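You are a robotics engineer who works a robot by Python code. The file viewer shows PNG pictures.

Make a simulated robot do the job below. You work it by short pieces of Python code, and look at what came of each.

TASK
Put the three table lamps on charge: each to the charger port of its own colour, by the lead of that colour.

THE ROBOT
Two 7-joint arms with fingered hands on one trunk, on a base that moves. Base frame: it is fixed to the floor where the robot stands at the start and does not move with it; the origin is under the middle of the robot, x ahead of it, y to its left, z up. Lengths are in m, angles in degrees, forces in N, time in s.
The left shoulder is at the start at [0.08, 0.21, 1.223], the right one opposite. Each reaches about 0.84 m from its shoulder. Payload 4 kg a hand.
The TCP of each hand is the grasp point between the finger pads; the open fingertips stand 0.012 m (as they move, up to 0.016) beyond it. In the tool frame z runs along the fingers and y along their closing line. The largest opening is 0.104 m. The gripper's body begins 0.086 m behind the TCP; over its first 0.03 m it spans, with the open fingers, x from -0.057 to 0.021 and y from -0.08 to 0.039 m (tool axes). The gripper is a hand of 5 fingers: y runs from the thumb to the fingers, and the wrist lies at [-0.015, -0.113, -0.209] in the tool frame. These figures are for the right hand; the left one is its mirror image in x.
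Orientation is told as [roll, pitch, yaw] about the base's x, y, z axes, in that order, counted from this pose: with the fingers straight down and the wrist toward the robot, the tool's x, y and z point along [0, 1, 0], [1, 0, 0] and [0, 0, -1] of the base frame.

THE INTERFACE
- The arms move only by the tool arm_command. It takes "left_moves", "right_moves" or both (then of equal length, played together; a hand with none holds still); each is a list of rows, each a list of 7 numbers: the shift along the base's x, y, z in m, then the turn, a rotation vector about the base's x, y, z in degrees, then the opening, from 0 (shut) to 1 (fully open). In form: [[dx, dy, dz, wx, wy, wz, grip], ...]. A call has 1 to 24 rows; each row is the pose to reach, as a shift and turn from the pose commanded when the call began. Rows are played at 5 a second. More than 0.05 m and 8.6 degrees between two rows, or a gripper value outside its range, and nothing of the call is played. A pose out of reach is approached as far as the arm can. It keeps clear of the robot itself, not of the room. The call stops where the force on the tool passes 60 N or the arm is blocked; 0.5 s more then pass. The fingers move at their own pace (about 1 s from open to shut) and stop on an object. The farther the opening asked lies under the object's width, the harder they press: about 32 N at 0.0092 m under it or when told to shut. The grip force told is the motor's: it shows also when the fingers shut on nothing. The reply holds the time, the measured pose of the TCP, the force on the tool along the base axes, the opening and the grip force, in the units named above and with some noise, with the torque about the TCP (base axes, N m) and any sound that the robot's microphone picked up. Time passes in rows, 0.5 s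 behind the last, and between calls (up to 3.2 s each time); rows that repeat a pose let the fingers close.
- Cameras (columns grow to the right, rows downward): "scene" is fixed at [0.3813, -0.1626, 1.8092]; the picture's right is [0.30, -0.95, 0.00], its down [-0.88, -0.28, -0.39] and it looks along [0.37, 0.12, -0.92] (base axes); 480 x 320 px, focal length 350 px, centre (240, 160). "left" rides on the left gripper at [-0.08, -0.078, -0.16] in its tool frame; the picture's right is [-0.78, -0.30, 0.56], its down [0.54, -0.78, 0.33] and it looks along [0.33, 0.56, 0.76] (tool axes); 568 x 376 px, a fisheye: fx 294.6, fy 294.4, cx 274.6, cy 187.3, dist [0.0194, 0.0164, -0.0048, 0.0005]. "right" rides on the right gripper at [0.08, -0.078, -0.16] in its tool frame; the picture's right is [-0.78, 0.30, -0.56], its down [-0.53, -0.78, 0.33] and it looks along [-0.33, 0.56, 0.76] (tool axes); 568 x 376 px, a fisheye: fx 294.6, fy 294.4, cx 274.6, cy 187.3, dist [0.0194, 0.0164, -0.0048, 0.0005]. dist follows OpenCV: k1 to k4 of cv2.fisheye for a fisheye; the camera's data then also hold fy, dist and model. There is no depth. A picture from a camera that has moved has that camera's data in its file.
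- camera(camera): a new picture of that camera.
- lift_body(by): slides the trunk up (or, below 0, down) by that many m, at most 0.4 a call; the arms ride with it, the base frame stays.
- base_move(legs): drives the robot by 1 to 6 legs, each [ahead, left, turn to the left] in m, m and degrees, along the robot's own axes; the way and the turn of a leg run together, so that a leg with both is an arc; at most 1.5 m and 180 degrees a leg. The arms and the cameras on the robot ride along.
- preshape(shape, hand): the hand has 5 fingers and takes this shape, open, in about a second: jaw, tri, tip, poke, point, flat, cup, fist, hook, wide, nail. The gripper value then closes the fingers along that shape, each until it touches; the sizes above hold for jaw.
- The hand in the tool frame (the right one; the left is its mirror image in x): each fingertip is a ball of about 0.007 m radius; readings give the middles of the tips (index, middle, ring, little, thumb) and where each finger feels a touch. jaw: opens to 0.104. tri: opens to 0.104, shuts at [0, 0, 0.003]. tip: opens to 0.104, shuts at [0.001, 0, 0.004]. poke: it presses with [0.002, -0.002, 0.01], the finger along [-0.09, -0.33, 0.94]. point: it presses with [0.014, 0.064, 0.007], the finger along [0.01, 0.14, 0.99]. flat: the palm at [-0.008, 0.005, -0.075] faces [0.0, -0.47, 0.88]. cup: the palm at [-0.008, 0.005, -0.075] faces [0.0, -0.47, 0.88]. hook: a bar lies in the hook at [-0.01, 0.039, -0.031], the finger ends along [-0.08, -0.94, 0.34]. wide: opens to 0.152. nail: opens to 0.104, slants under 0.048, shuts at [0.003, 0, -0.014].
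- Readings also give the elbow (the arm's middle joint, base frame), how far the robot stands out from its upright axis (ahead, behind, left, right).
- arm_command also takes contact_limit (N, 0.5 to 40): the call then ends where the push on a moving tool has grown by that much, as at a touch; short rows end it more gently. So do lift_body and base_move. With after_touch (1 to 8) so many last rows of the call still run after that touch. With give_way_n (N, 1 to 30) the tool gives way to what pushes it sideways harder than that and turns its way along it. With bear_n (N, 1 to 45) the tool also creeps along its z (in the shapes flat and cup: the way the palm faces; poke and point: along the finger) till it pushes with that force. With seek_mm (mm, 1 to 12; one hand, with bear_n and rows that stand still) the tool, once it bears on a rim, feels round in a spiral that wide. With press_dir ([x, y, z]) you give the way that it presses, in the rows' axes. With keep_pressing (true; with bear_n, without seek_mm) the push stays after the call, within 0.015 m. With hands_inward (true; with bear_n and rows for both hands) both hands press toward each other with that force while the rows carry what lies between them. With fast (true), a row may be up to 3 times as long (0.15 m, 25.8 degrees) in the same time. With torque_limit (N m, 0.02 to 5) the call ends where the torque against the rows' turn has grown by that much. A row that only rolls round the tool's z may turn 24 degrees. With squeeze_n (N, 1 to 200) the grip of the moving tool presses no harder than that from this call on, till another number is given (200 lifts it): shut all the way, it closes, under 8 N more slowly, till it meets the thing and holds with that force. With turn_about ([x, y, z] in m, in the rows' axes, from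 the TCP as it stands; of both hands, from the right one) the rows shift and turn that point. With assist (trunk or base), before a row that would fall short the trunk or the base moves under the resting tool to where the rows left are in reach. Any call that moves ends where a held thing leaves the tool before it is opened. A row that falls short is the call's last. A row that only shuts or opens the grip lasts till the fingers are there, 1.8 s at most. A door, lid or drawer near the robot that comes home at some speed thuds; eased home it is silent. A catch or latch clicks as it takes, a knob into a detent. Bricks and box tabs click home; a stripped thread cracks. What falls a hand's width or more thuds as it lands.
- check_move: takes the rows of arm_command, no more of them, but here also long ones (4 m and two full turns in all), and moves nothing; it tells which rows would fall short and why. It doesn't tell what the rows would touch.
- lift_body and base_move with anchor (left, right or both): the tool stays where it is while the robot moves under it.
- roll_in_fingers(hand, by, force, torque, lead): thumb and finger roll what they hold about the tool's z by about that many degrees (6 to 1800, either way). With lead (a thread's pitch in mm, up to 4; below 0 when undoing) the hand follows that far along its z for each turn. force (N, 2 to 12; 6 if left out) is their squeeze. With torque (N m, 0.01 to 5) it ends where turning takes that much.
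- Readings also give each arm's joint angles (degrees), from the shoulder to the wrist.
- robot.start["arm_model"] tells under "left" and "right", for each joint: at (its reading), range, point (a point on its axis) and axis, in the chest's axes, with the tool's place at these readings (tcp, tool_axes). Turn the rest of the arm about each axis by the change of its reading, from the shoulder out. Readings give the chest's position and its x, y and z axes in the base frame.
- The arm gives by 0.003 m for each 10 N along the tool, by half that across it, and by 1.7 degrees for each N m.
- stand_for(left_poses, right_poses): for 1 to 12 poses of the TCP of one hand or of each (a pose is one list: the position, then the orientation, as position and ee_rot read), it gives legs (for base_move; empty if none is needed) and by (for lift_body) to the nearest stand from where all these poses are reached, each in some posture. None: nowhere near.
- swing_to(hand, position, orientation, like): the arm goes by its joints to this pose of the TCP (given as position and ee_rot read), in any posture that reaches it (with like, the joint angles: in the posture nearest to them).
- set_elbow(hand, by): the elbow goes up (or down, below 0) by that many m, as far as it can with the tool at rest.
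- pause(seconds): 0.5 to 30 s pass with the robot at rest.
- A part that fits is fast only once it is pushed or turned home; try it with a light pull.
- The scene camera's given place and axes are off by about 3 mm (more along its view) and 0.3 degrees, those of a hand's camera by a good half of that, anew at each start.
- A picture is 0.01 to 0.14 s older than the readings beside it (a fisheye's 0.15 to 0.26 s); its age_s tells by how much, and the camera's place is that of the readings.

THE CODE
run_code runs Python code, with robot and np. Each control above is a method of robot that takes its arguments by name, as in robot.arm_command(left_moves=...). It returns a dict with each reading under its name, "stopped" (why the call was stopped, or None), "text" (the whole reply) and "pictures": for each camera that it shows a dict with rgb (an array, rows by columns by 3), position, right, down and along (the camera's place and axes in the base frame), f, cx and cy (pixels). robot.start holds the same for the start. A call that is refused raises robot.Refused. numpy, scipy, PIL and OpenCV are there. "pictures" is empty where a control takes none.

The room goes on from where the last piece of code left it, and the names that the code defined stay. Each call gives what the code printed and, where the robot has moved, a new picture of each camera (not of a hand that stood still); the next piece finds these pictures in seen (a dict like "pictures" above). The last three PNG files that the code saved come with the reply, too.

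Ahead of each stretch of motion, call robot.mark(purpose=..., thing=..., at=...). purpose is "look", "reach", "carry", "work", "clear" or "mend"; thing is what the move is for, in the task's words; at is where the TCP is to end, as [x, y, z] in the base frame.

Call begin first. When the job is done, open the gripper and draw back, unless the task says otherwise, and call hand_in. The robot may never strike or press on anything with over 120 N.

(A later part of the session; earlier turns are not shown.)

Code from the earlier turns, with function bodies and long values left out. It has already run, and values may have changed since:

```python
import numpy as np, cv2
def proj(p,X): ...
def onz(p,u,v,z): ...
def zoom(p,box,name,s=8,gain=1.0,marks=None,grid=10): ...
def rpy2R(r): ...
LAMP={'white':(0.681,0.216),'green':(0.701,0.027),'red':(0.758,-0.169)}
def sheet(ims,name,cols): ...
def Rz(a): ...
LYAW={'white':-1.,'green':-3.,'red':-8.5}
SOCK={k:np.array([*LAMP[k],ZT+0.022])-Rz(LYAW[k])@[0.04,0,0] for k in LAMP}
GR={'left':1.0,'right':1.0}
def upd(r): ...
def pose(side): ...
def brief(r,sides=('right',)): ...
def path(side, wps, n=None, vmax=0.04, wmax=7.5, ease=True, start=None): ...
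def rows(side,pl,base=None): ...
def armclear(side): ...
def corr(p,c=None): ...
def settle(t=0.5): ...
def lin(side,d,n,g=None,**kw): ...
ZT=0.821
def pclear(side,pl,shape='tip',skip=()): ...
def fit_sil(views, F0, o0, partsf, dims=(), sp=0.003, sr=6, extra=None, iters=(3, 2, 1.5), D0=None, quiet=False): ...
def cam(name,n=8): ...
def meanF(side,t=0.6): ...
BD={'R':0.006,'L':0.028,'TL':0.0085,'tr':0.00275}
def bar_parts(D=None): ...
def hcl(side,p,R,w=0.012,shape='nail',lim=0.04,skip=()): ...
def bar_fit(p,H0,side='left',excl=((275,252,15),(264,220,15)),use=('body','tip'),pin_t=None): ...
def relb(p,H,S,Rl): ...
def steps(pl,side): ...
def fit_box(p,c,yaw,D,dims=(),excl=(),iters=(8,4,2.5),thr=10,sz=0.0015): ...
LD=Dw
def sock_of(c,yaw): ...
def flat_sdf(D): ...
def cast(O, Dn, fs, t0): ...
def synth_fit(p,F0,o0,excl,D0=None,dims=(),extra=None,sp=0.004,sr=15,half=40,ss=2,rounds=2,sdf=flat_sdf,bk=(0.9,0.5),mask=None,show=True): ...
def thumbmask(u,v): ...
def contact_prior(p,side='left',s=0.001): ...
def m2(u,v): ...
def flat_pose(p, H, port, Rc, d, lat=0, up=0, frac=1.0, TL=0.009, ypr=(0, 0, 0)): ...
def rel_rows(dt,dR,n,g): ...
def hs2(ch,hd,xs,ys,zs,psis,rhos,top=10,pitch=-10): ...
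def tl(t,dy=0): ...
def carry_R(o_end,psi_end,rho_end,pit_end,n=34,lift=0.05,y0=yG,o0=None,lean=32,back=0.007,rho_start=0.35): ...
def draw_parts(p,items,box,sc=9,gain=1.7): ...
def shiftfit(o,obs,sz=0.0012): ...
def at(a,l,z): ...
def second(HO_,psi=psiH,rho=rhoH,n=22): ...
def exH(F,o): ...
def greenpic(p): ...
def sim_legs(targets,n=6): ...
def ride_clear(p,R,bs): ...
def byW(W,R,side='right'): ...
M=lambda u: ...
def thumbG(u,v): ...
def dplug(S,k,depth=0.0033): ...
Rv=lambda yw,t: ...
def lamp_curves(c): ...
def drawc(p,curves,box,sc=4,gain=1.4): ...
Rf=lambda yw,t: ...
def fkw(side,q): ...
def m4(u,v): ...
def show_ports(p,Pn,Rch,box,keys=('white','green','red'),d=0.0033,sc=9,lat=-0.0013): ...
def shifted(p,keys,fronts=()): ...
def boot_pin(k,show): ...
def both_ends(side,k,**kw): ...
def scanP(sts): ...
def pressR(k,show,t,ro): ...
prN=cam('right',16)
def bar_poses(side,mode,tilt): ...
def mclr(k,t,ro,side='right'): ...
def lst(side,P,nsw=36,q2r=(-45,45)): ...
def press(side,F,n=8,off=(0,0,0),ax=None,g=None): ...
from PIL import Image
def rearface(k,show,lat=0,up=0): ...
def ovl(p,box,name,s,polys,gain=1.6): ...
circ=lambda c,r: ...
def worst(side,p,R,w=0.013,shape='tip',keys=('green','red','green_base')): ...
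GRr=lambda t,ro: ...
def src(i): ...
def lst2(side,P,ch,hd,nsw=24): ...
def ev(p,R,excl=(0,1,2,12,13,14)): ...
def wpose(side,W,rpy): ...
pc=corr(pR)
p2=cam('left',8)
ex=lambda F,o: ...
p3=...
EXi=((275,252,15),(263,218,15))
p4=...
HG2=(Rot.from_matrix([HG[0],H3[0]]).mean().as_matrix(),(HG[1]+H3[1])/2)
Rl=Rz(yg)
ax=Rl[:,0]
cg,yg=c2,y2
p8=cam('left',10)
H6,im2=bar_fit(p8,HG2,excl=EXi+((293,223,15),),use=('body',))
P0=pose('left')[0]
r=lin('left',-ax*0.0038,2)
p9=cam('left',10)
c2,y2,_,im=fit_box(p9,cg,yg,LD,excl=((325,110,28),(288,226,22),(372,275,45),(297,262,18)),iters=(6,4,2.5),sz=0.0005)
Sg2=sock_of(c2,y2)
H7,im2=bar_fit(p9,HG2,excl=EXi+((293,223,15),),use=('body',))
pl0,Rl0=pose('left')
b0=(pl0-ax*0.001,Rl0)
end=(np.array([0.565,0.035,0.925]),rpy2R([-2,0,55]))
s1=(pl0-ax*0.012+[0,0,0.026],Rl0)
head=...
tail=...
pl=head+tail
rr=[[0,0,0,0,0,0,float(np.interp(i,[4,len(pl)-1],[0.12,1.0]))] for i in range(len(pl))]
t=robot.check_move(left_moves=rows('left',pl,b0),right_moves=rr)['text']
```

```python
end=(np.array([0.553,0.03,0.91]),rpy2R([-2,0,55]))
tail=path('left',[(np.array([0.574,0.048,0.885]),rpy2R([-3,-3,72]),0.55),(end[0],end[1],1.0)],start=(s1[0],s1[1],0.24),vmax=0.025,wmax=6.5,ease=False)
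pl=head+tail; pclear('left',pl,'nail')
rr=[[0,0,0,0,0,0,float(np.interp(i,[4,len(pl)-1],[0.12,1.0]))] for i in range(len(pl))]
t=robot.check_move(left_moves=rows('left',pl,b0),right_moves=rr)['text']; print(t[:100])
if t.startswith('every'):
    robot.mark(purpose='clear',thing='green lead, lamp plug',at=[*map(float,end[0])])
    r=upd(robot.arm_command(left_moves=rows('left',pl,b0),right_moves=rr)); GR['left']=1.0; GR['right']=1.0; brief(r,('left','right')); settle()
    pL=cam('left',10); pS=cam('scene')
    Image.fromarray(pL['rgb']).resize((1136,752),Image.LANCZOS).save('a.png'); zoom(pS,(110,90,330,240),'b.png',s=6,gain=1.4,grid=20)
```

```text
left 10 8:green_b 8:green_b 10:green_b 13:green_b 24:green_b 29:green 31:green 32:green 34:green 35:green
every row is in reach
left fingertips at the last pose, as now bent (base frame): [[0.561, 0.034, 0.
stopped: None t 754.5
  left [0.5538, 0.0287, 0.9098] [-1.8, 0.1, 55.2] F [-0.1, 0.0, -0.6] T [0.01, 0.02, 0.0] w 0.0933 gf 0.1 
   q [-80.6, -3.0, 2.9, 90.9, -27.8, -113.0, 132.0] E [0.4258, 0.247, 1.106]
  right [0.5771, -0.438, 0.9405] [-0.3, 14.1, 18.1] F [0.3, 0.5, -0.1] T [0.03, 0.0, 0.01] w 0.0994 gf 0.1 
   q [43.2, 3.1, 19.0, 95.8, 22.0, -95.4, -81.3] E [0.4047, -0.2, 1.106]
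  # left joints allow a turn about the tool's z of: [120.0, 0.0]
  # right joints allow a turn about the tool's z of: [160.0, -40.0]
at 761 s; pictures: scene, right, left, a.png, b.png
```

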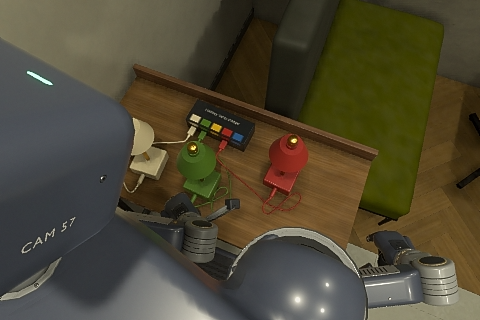

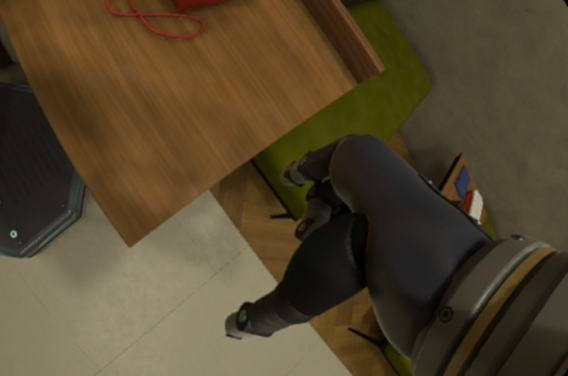

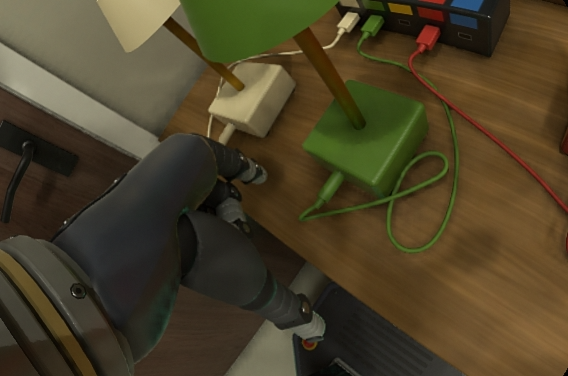

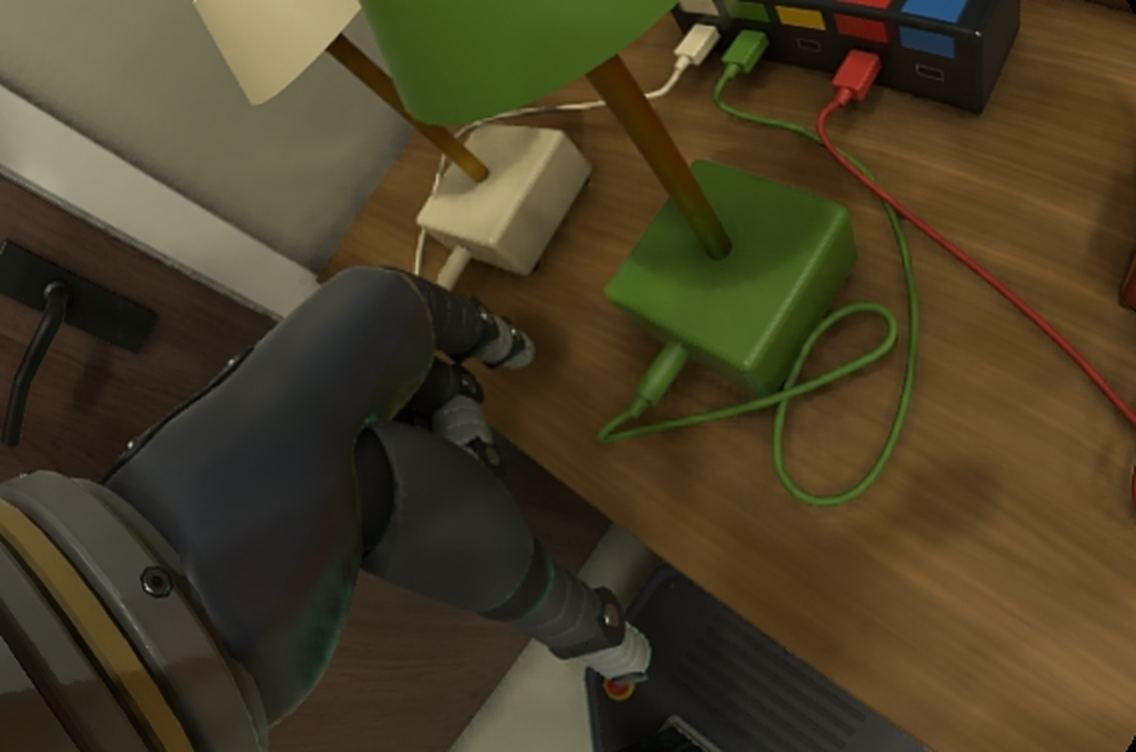

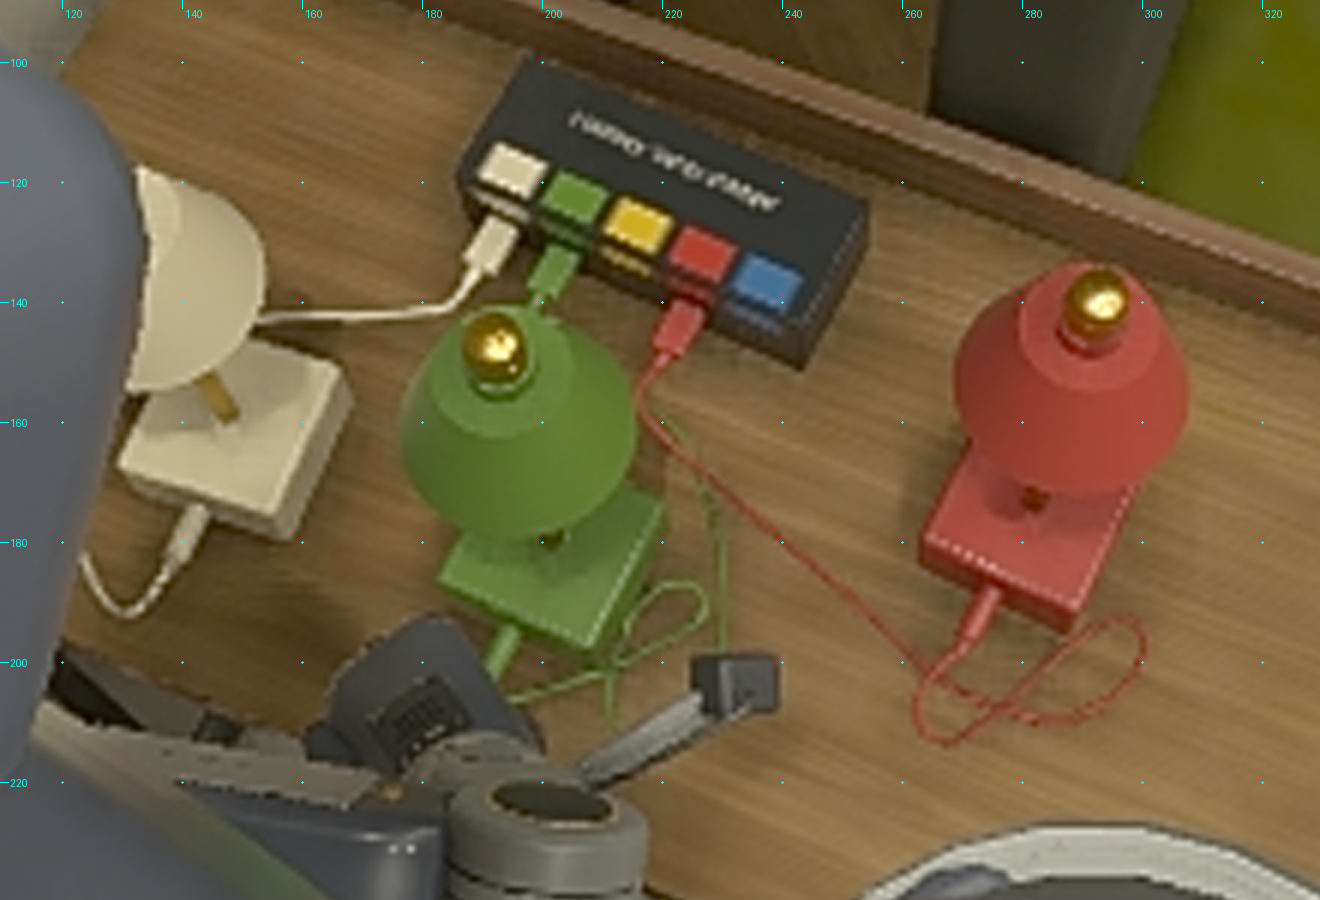

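```python
pL=cam('left',24)
sheet([zoom(pL,(305,160,355,215),None,12,1.7,grid=0),zoom(pL,(208,108,250,150),None,14,1.4,grid=0),zoom(pL,(330,5,395,50),None,10,1.6,grid=0),zoom(pL,(405,15,455,60),None,12,1.6,grid=0)],'a.png',2)
ims=[]
for k in ('green','white'):
    c,y,_,im=fit_box(pL,np.r_[LAMP[k],ZT],LYAW[k],LD,excl=((345,85,14),(335,180,12),(228,130,9),(225,75,12),(405,175,22),(213,90,12)),iters=(4,2.5),sz=0.001)
    S=sock_of(c,y); F,o,D,im2=fit_sil([(pL,('body',),())],Rz(y),S,bar_parts,D0=BD,sp=0.003,sr=5,extra=lambda F,o:np.r_[((o-S)@Rz(y))[1:]/0.0007],iters=(3,2,1.5))
    print(k,c,y,'front of body rel. face',((o-S)@Rz(y)*1000).round(1),(F[:,0]@Rz(y)).round(3)); ims+=im2
sheet(ims,'b.png',2)
p0=robot.start['pictures']['scene']
sheet([zoom(p,(110,90,330,240),None,4,1.4,grid=20) for p in (p0,pS)],'c.png',2)
```

```text
d [ 1.  -1.3  1.2 -0.1] n 89 rms 0.15 {}
d [-1.5  0.8  0.3 -0.  -0.9 -1.5] sd [0.4 0.4 0.6 5.  3.6 2.2] {}
green [0.6703 0.0434 0.8222] -7.406667879141527 front of body rel. face [-1.6  0.6  0.3] [ 1.    -0.026  0.016]
d [2.3 0.8 1.2 0.4] n 121 rms 0.22 {}
d [ 0.2  0.3  0.3 -0.3  1.  -0.9] sd [3.  0.6 0.5 5.  3.2 4.1] {}
white [0.6828 0.2186 0.8222] -0.22849780868158936 front of body rel. face [0.2 0.3 0.3] [ 1.    -0.016 -0.017]
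at 770 s; pictures: a.png, b.png, c.png
```

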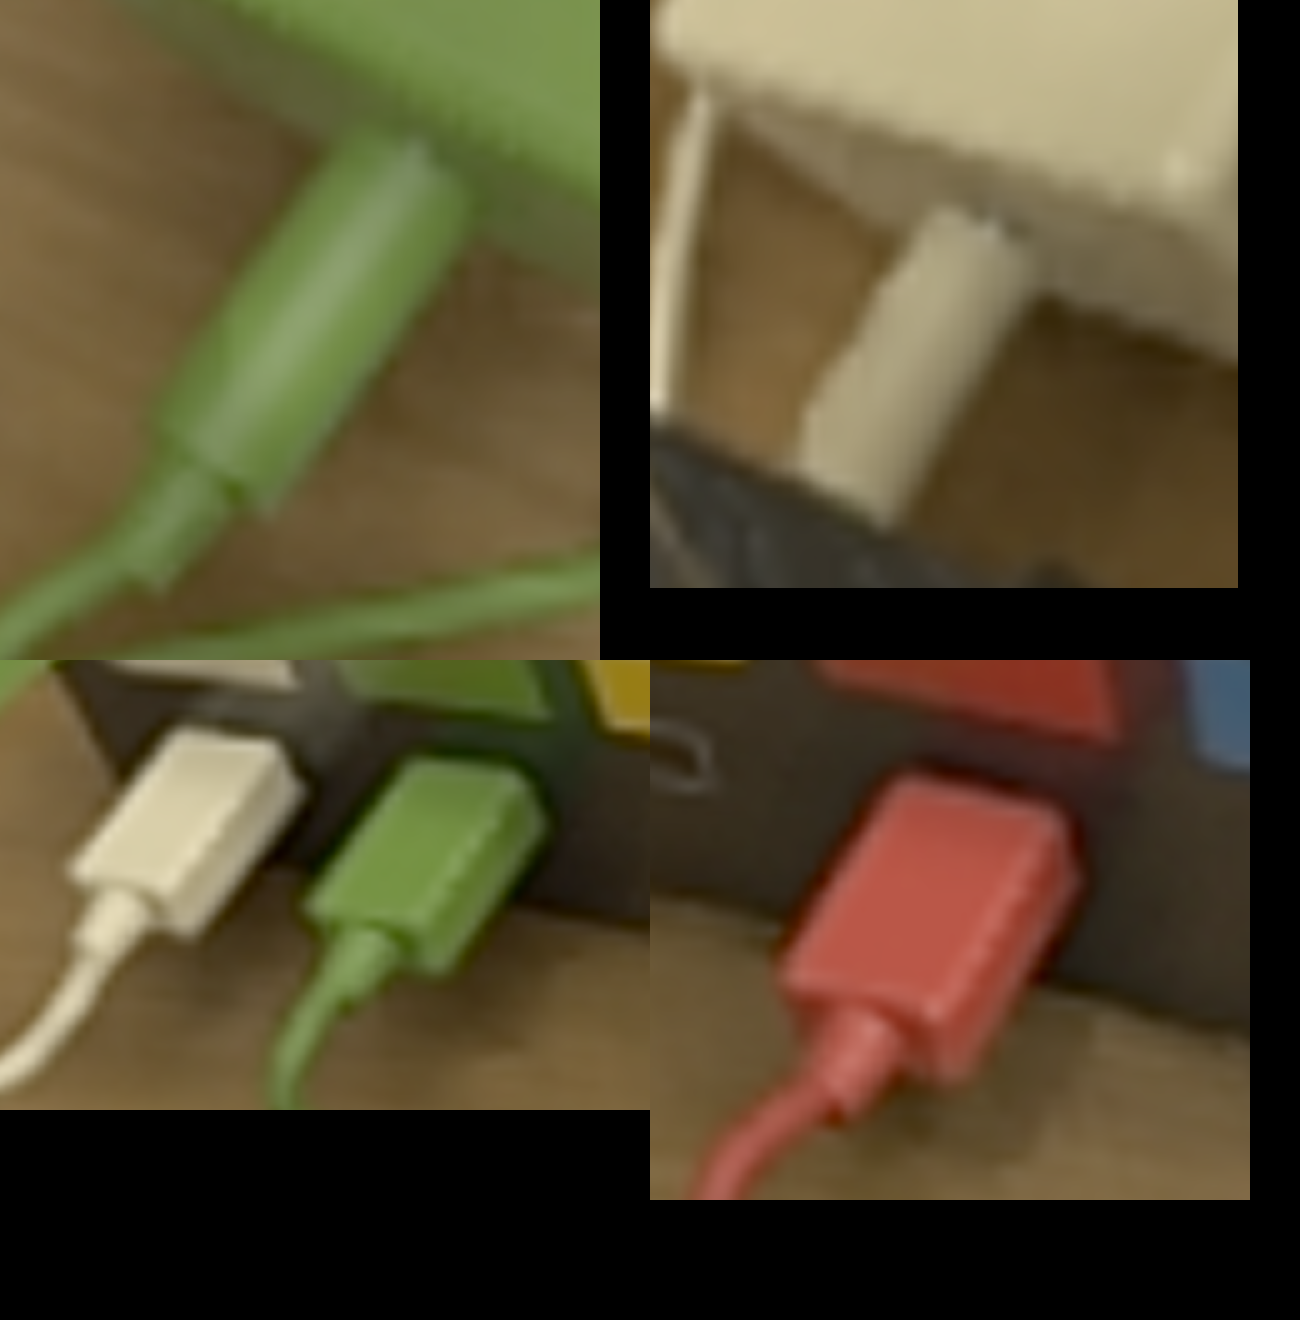

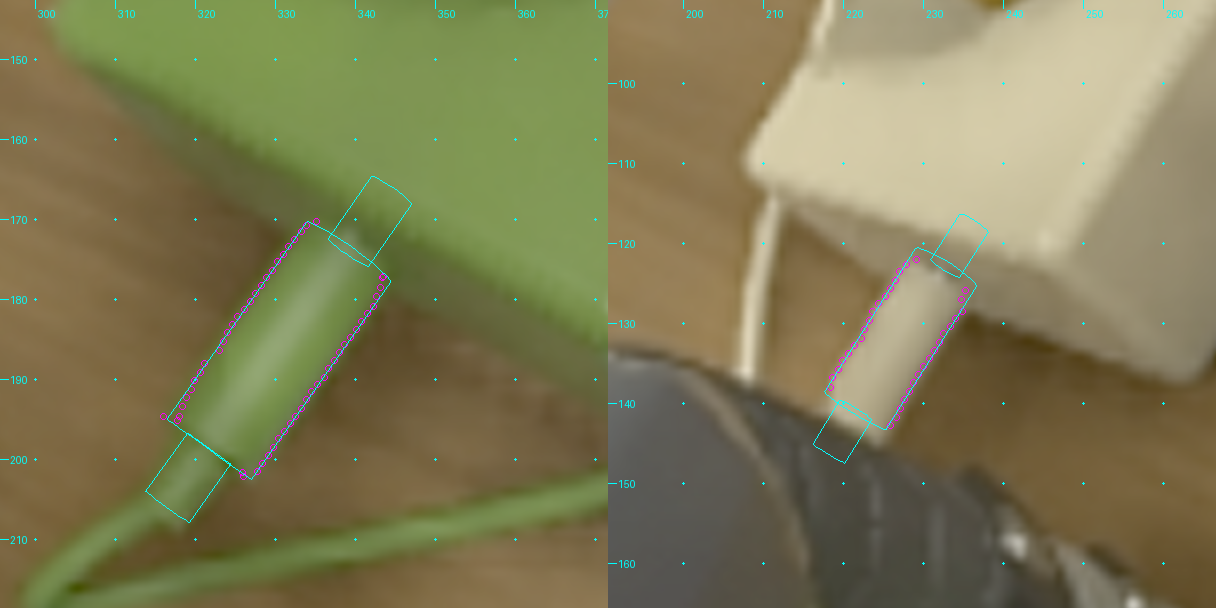

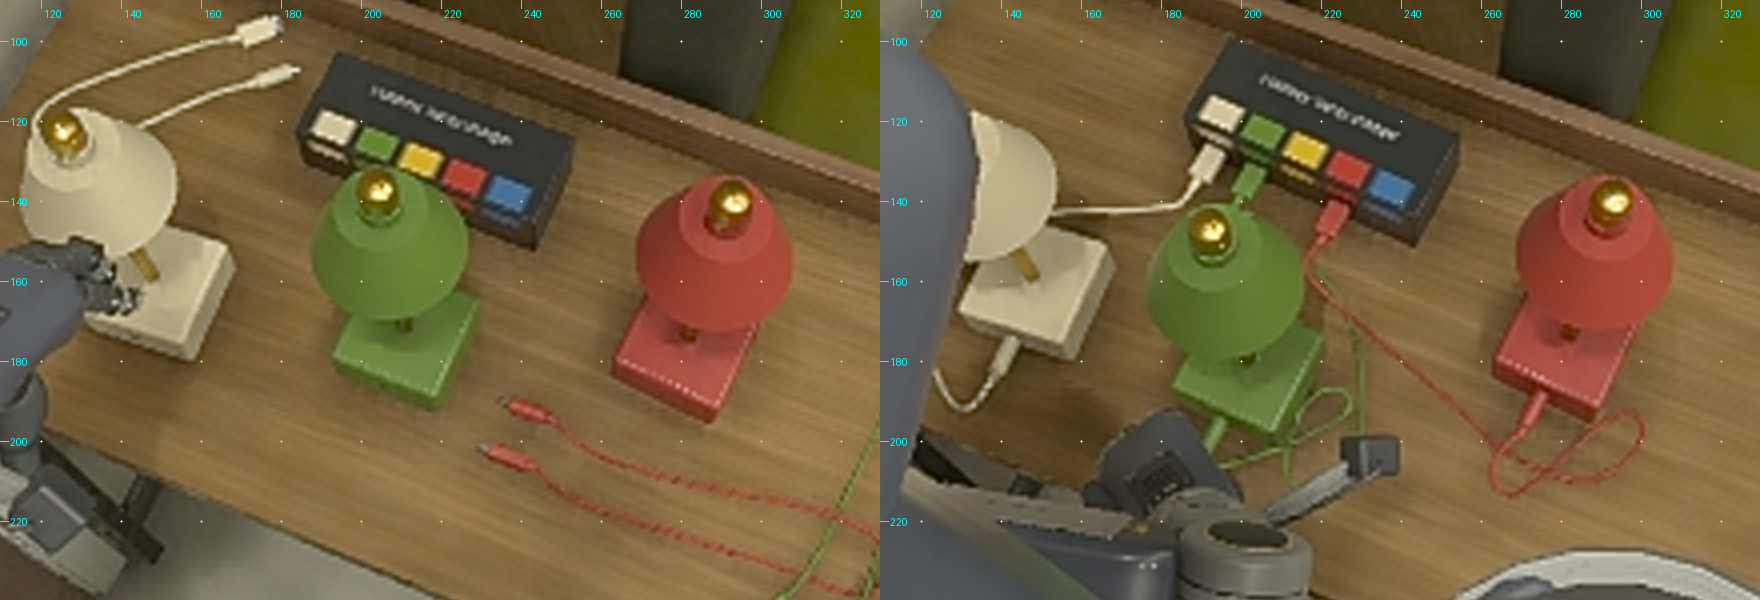

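```python
ims=[]
def gap(p,k,excl,sz=0.001,exb=()):
    c,y,_,im=fit_box(p,np.r_[LAMP[k],ZT],LYAW[k],LD,excl=excl,iters=(6,4,2.5),sz=sz)
    S=sock_of(c,y); F,o,D,im2=fit_sil([(p,('body',),exb)],Rz(y),S,bar_parts,D0=BD,sp=0.003,sr=5,extra=lambda F,o:np.r_[((o-S)@Rz(y))[1:]/0.0007],iters=(3,2,1.5))
    print(k,c.round(4),round(y,1),'front of body rel. face',((o-S)@Rz(y)*1000).round(1),(F[:,0]@Rz(y)).round(3)); return im,im2[0]
for p in (prN,):
    uv=proj(corr(p),np.array([SOCK['red'],np.r_[LAMP['red'],ZT+0.06],np.r_[LAMP['red'],ZT+0.1]])); print(uv)
    ims+=gap(p,'red',[(*u,12) for u in uv])
q=dict(pc); print(q.keys())
ims.append(zoom(pc,(165,50,215,95),None,12,1.7,grid=0))
ims.append(zoom(p2 if False else pL,(305,160,355,205),None,12,1.7,grid=0))
sheet(ims,'a.png',2)
```

```text
[[181.525   27.9127]
 [212.4933  -4.1803]
 [224.6932 -27.0202]]
d [ 1.   0.5  0.2 -0.1] n 76 rms 0.27 {}
d [ 1.   0.1  0.1 -0.1  1.1 -1. ] sd [1.9 0.5 0.6 4.9 4.3 2.2] {}
red [ 0.759  -0.1705  0.8212] -9.1 front of body rel. face [1.  0.2 0.1] [ 1.    -0.017 -0.019]
dict_keys(['position', 'right', 'down', 'along', 'f', 'cx', 'cy', 'fy', 'dist', 'model', 'age_s', 'rgb', 'name', 'tool', 'read'])
at 770 s; pictures: a.png
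```

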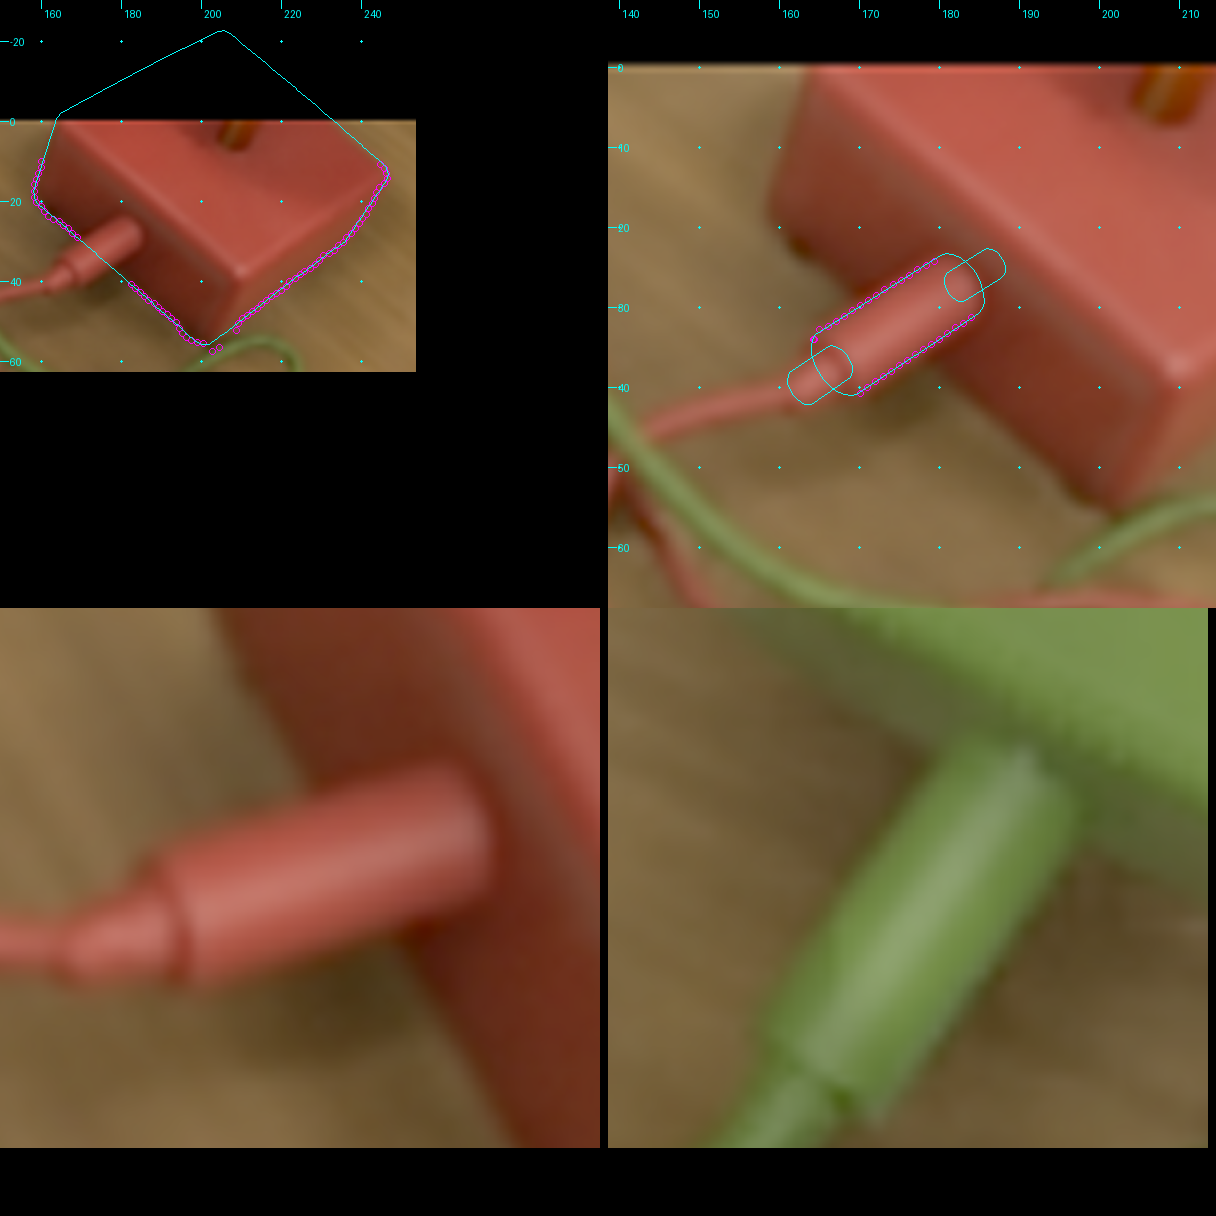

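```python
ims=[]
def gap2(p,excl,exb,dz):
    c,y,_,im=fit_box(p,cg,yg,LD,excl=excl,iters=(6,4,2.5),sz=0.002)
    S=sock_of(c,y)+[0,0,dz]; F,o,D,im2=fit_sil([(p,('body',),exb)],Rz(y),S-Rz(y)[:,0]*0.001,bar_parts,D0=BD,sp=0.003,sr=1.5,extra=lambda F,o:np.r_[((o-S)@Rz(y))[1]/0.001,((o-S)@Rz(y))[2]/0.0001],iters=(3,2,1.5))
    print('   => dz',dz,'front of body rel. face',((o-S)@Rz(y)*1000).round(1),(F[:,0]@Rz(y)).round(3)); return im2[0]
for dz in (0,0.001):
    a=gap2(p8,((325,110,28),(288,226,22),(372,275,45),(297,262,18)),EXi+((293,223,15),),dz)
    b=gap2(p9,((325,110,28),(288,226,22),(372,275,45),(297,262,18)),EXi+((293,223,15),),dz)
    c=gap2(pL,((345,85,14),(335,180,12),(405,175,22)),(),dz)
sheet([a,b,c],'a.png',3)
```

```text
d [ 0.1 -0.9  0.6 -0.2] n 90 rms 0.18 {}
d [-0.9  1.4  0.   0.  -0.4  0.6] sd [0.5 0.4 0.1 1.5 1.3 1.1] {}
   => dz 0 front of body rel. face [-2.1  1.3  0. ] [1.    0.011 0.008]
d [-0.7 -0.3  0.6  0.2] n 93 rms 0.19 {}
d [-0.9  1.2  0.  -0.  -0.9  1.3] sd [0.5 0.4 0.1 1.5 1.3 1.1] {}
   => dz 0 front of body rel. face [-2.   1.1  0. ] [1.    0.023 0.016]
d [ 0.9 -0.7  1.4 -0.2] n 88 rms 0.12 {}
d [-0.4  1.   0.  -0.   0.2 -0.5] sd [0.5 0.2 0.1 1.5 1.3 1. ] {}
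   => dz 0 front of body rel. face [-1.6  0.9  0. ] [ 1.    -0.008 -0.003]
d [ 0.1 -0.9  0.6 -0.2] n 90 rms 0.18 {}
d [-0.4  0.8  0.  -0.  -0.5  0.8] sd [0.5 0.4 0.1 1.5 1.3 1.1] {}
   => dz 0.001 front of body rel. face [-1.5  0.8  0. ] [1.    0.014 0.01 ]
d [-0.7 -0.3  0.6  0.2] n 93 rms 0.19 {}
d [-0.4  0.6  0.  -0.  -1.   1.5] sd [0.6 0.4 0.1 1.5 1.3 1.1] {}
   => dz 0.001 front of body rel. face [-1.5  0.6  0. ] [0.999 0.026 0.018]
d [ 0.9 -0.7  1.4 -0.2] n 88 rms 0.12 {}
d [-1.   0.5  0.  -0.   0.  -0.3] sd [0.4 0.2 0.1 1.5 1.3 1. ] {}
   => dz 0.001 front of body rel. face [-2.   0.4  0. ] [ 1.    -0.005 -0.   ]
at 770 s; pictures: a.png
```

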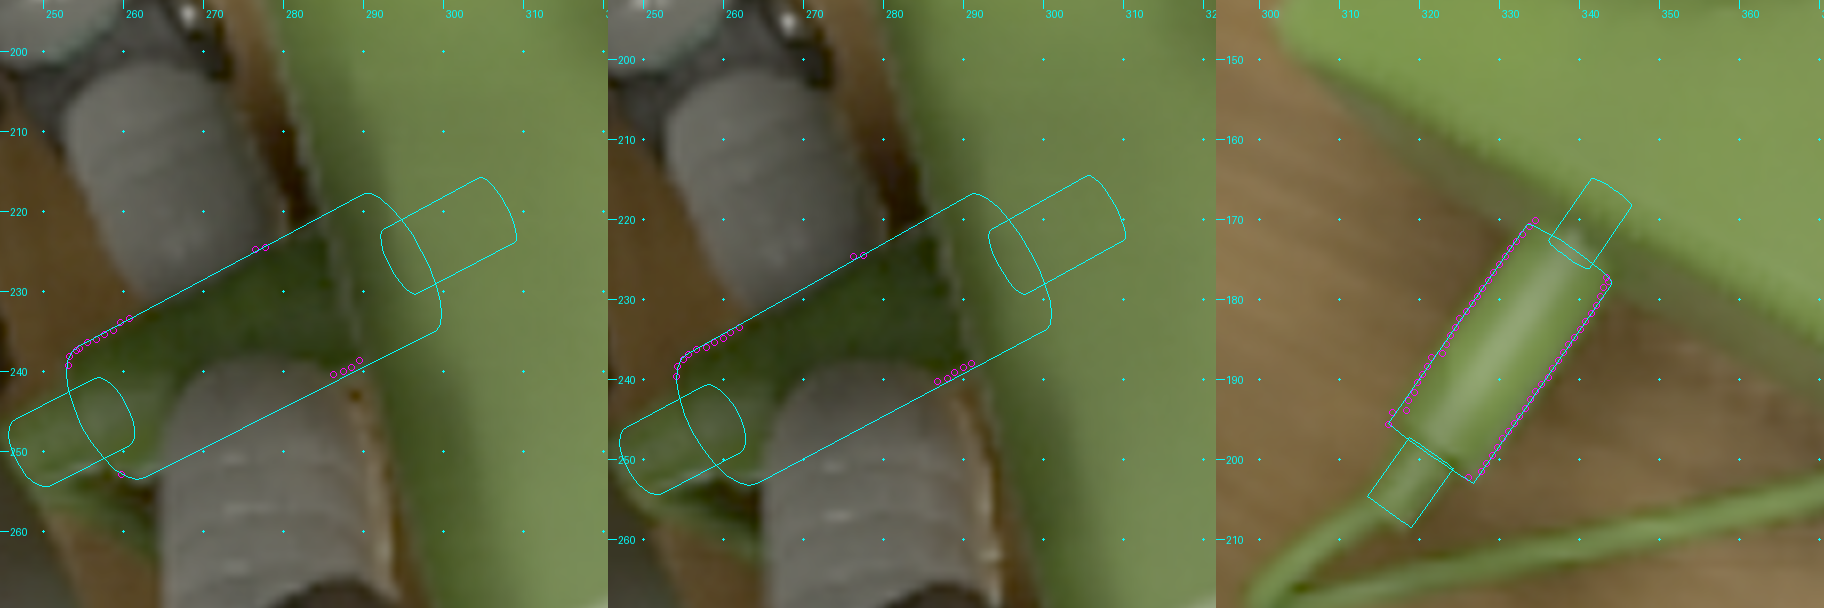

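```python
def gap3(p,k,excl,exb,dz,raw=False):
    c,y,_,im=fit_box(p,np.r_[LAMP[k],ZT],LYAW[k],LD,excl=excl,iters=(6,4,2.5),sz=0.001)
    S=sock_of(c,y)+[0,0,dz]; F,o,D,im2=fit_sil([(p,('body',),exb)],Rz(y),S-Rz(y)[:,0]*0.001,bar_parts,D0=BD,sp=0.003,sr=2,extra=lambda F,o:np.r_[((o-S)@Rz(y))[1]/0.001,((o-S)@Rz(y))[2]/0.0001],iters=(3,2,1.5))
    print('   =>',k,'front of body rel. face',((o-S)@Rz(y)*1000).round(1),(F[:,0]@Rz(y)).round(3)); return im,im2[0]
ims=list(gap3(p3,'red',((538,185,12),),(),0.0005))
ims.append(zoom(p3,(510,155,565,225),None,10,1.5,grid=10))
sheet(ims,'a.png',3)
ims=[]
for p in (p4,p8):
    ims.append(zoom(p,(200,55,285,130),None,10,1.5,grid=10))
sheet(ims,'b.png',2)
```

```text
d [0.8 1.3 0.5 0.3] n 72 rms 0.22 {}
d [ 0.   0.  -0.   0.2 -0.5 -0.8] sd [0.4 0.2 0.1 2.  1.9 0.7] {}
   => red front of body rel. face [-1.  0. -0.] [ 1.    -0.013  0.009]
at 770 s; pictures: a.png, b.png
```

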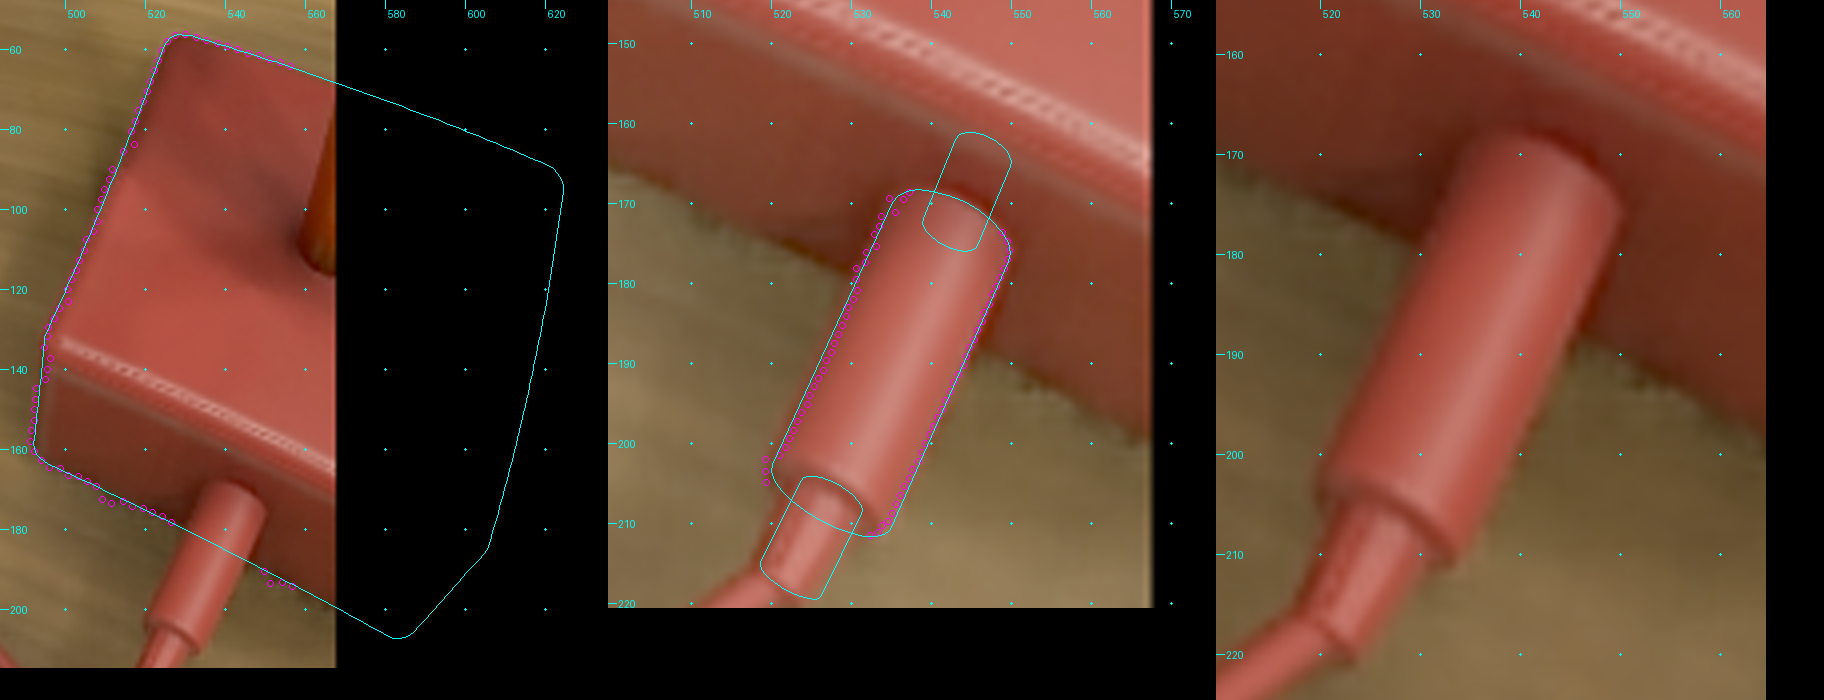

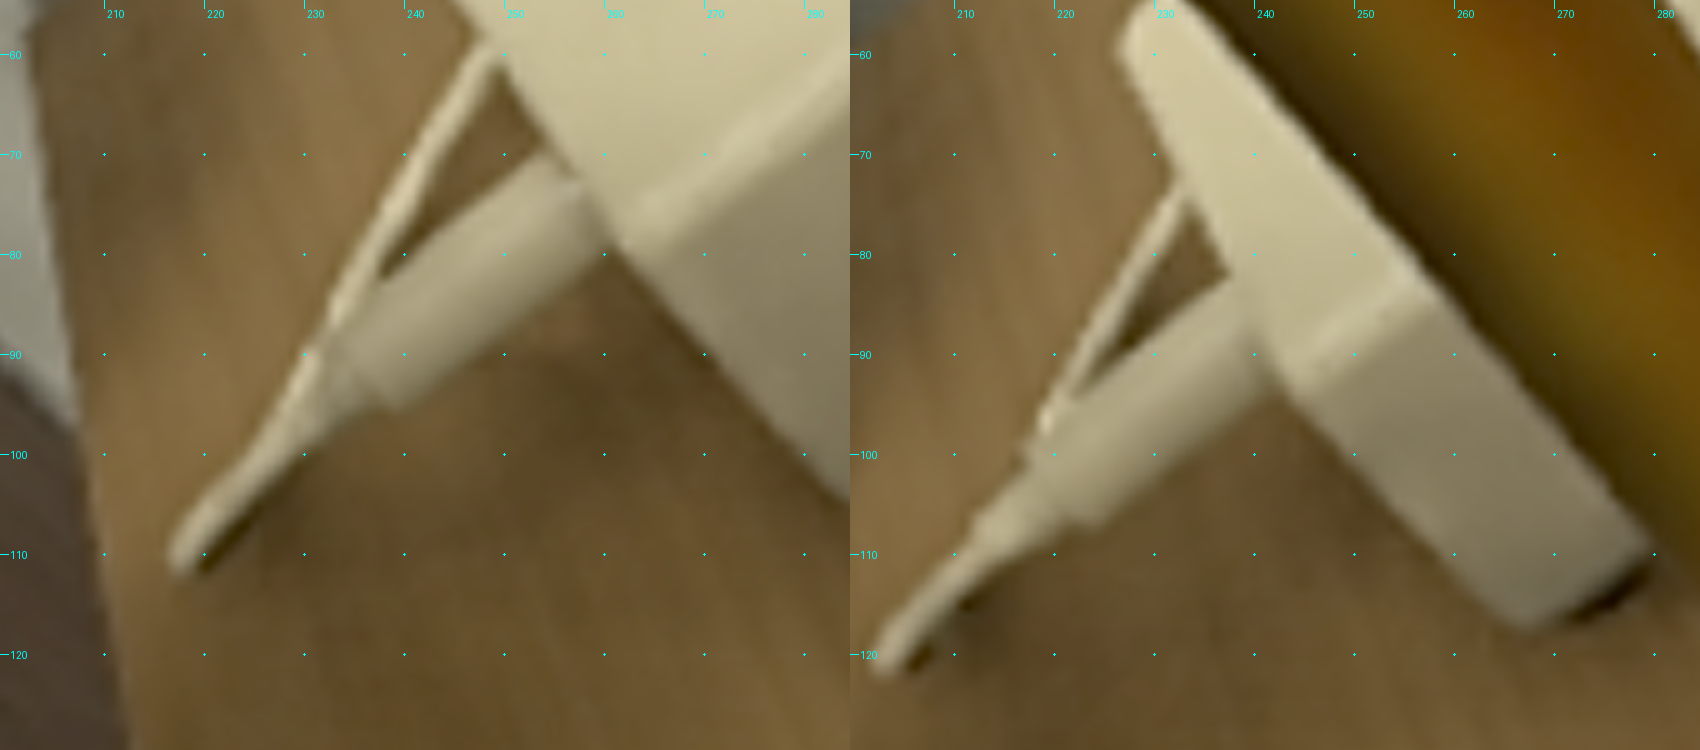

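```python
robot.mark(purpose='clear',thing='the three lamps on charge',at=[0.394,0.039,0.91])
r=upd(robot.base_move(legs=[[-0.16,0,0]])); print(r['stopped'],r['robot x, y, heading'],r['left_position'],r['right_position'],r['left_width'],r['right_width'],[l for l in r['text'].split('\n') if 'heard' in l])
pL=cam('left',12); pS=cam('scene',12)
Image.fromarray(pL['rgb']).resize((1136,752),Image.LANCZOS).save('a.png'); zoom(pS,(100,85,330,240),'b.png',s=6,gain=1.4,grid=0)
for nm,a,b,z in (('green lamp',(210.8,170.8),(201.8,179.6),ZT+0.046),('red lamp',(281.8,173.8),(282.2,173.2),ZT+0.046),('white lamp',(147.5,158.3),(147.5,158.5),ZT+0.046),('charger',(214.8,129.8),(216,127.3),0.877)):
    print(nm,'moved %.0f mm'%(np.linalg.norm(onz(corr(p0) if 'name' in p0 else p0,*a,z)-onz(corr(pS),*b,z))*1000) if 'name' in p0 else 'moved %.0f mm'%(np.linalg.norm(onz(corr(pS),*a,z)-onz(corr(pS),*b,z))*1000))
```

```text
None [0.1751, 0.015, -3.8] [0.3897, 0.04, 0.9098] [0.4128, -0.4276, 0.9408] 0.1004 0.0951 []
green lamp moved 37 mm
red lamp moved 2 mm
white lamp moved 1 mm
charger moved 9 mm
at 780 s; pictures: scene, right, left, a.png, b.png
```

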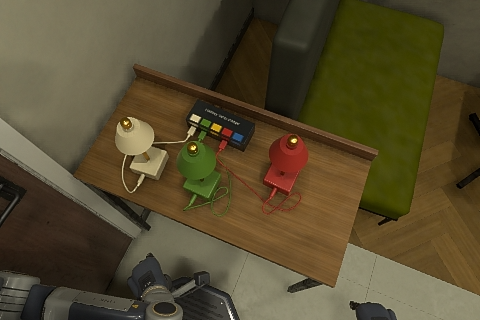

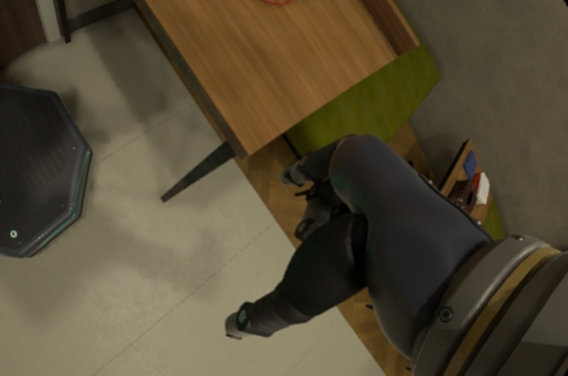

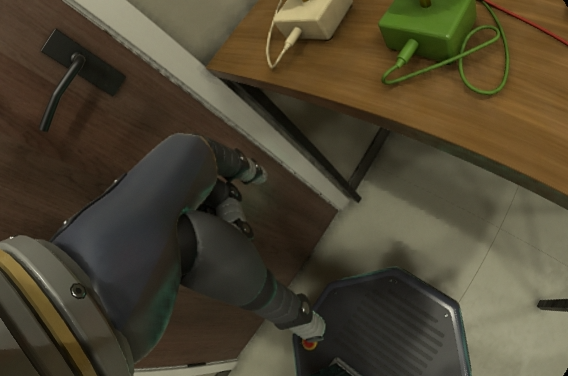

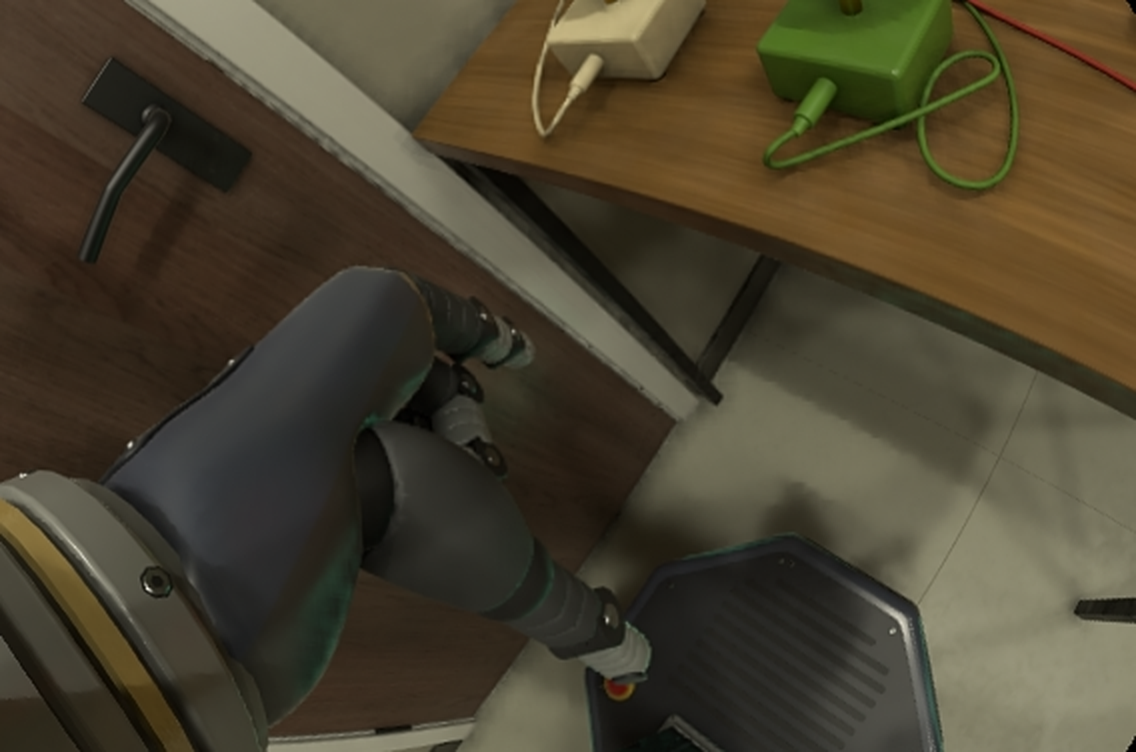

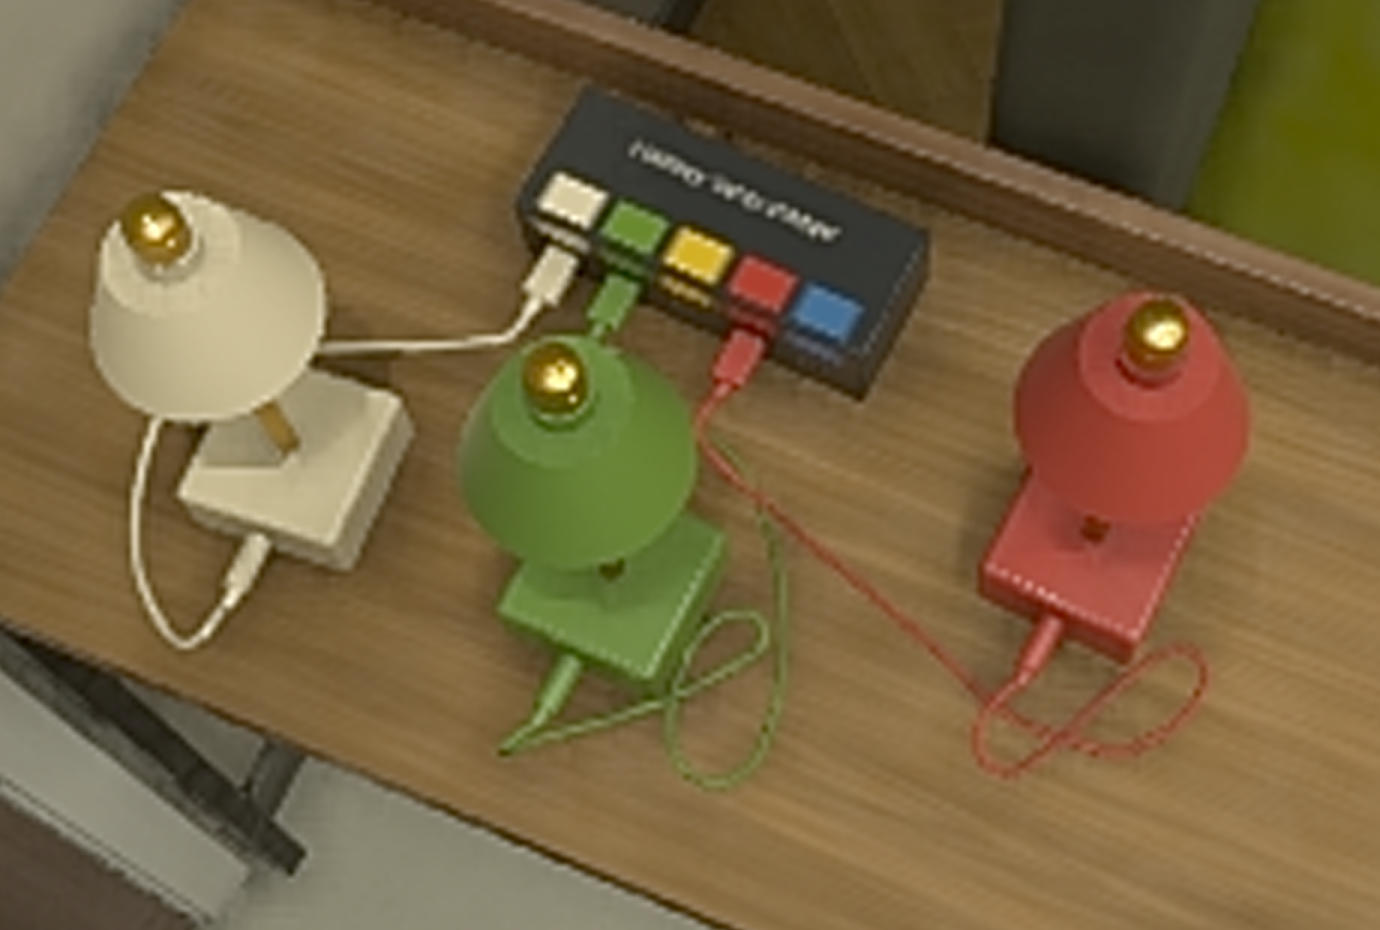

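Request:
hand_in()

```text
Handed in.
```

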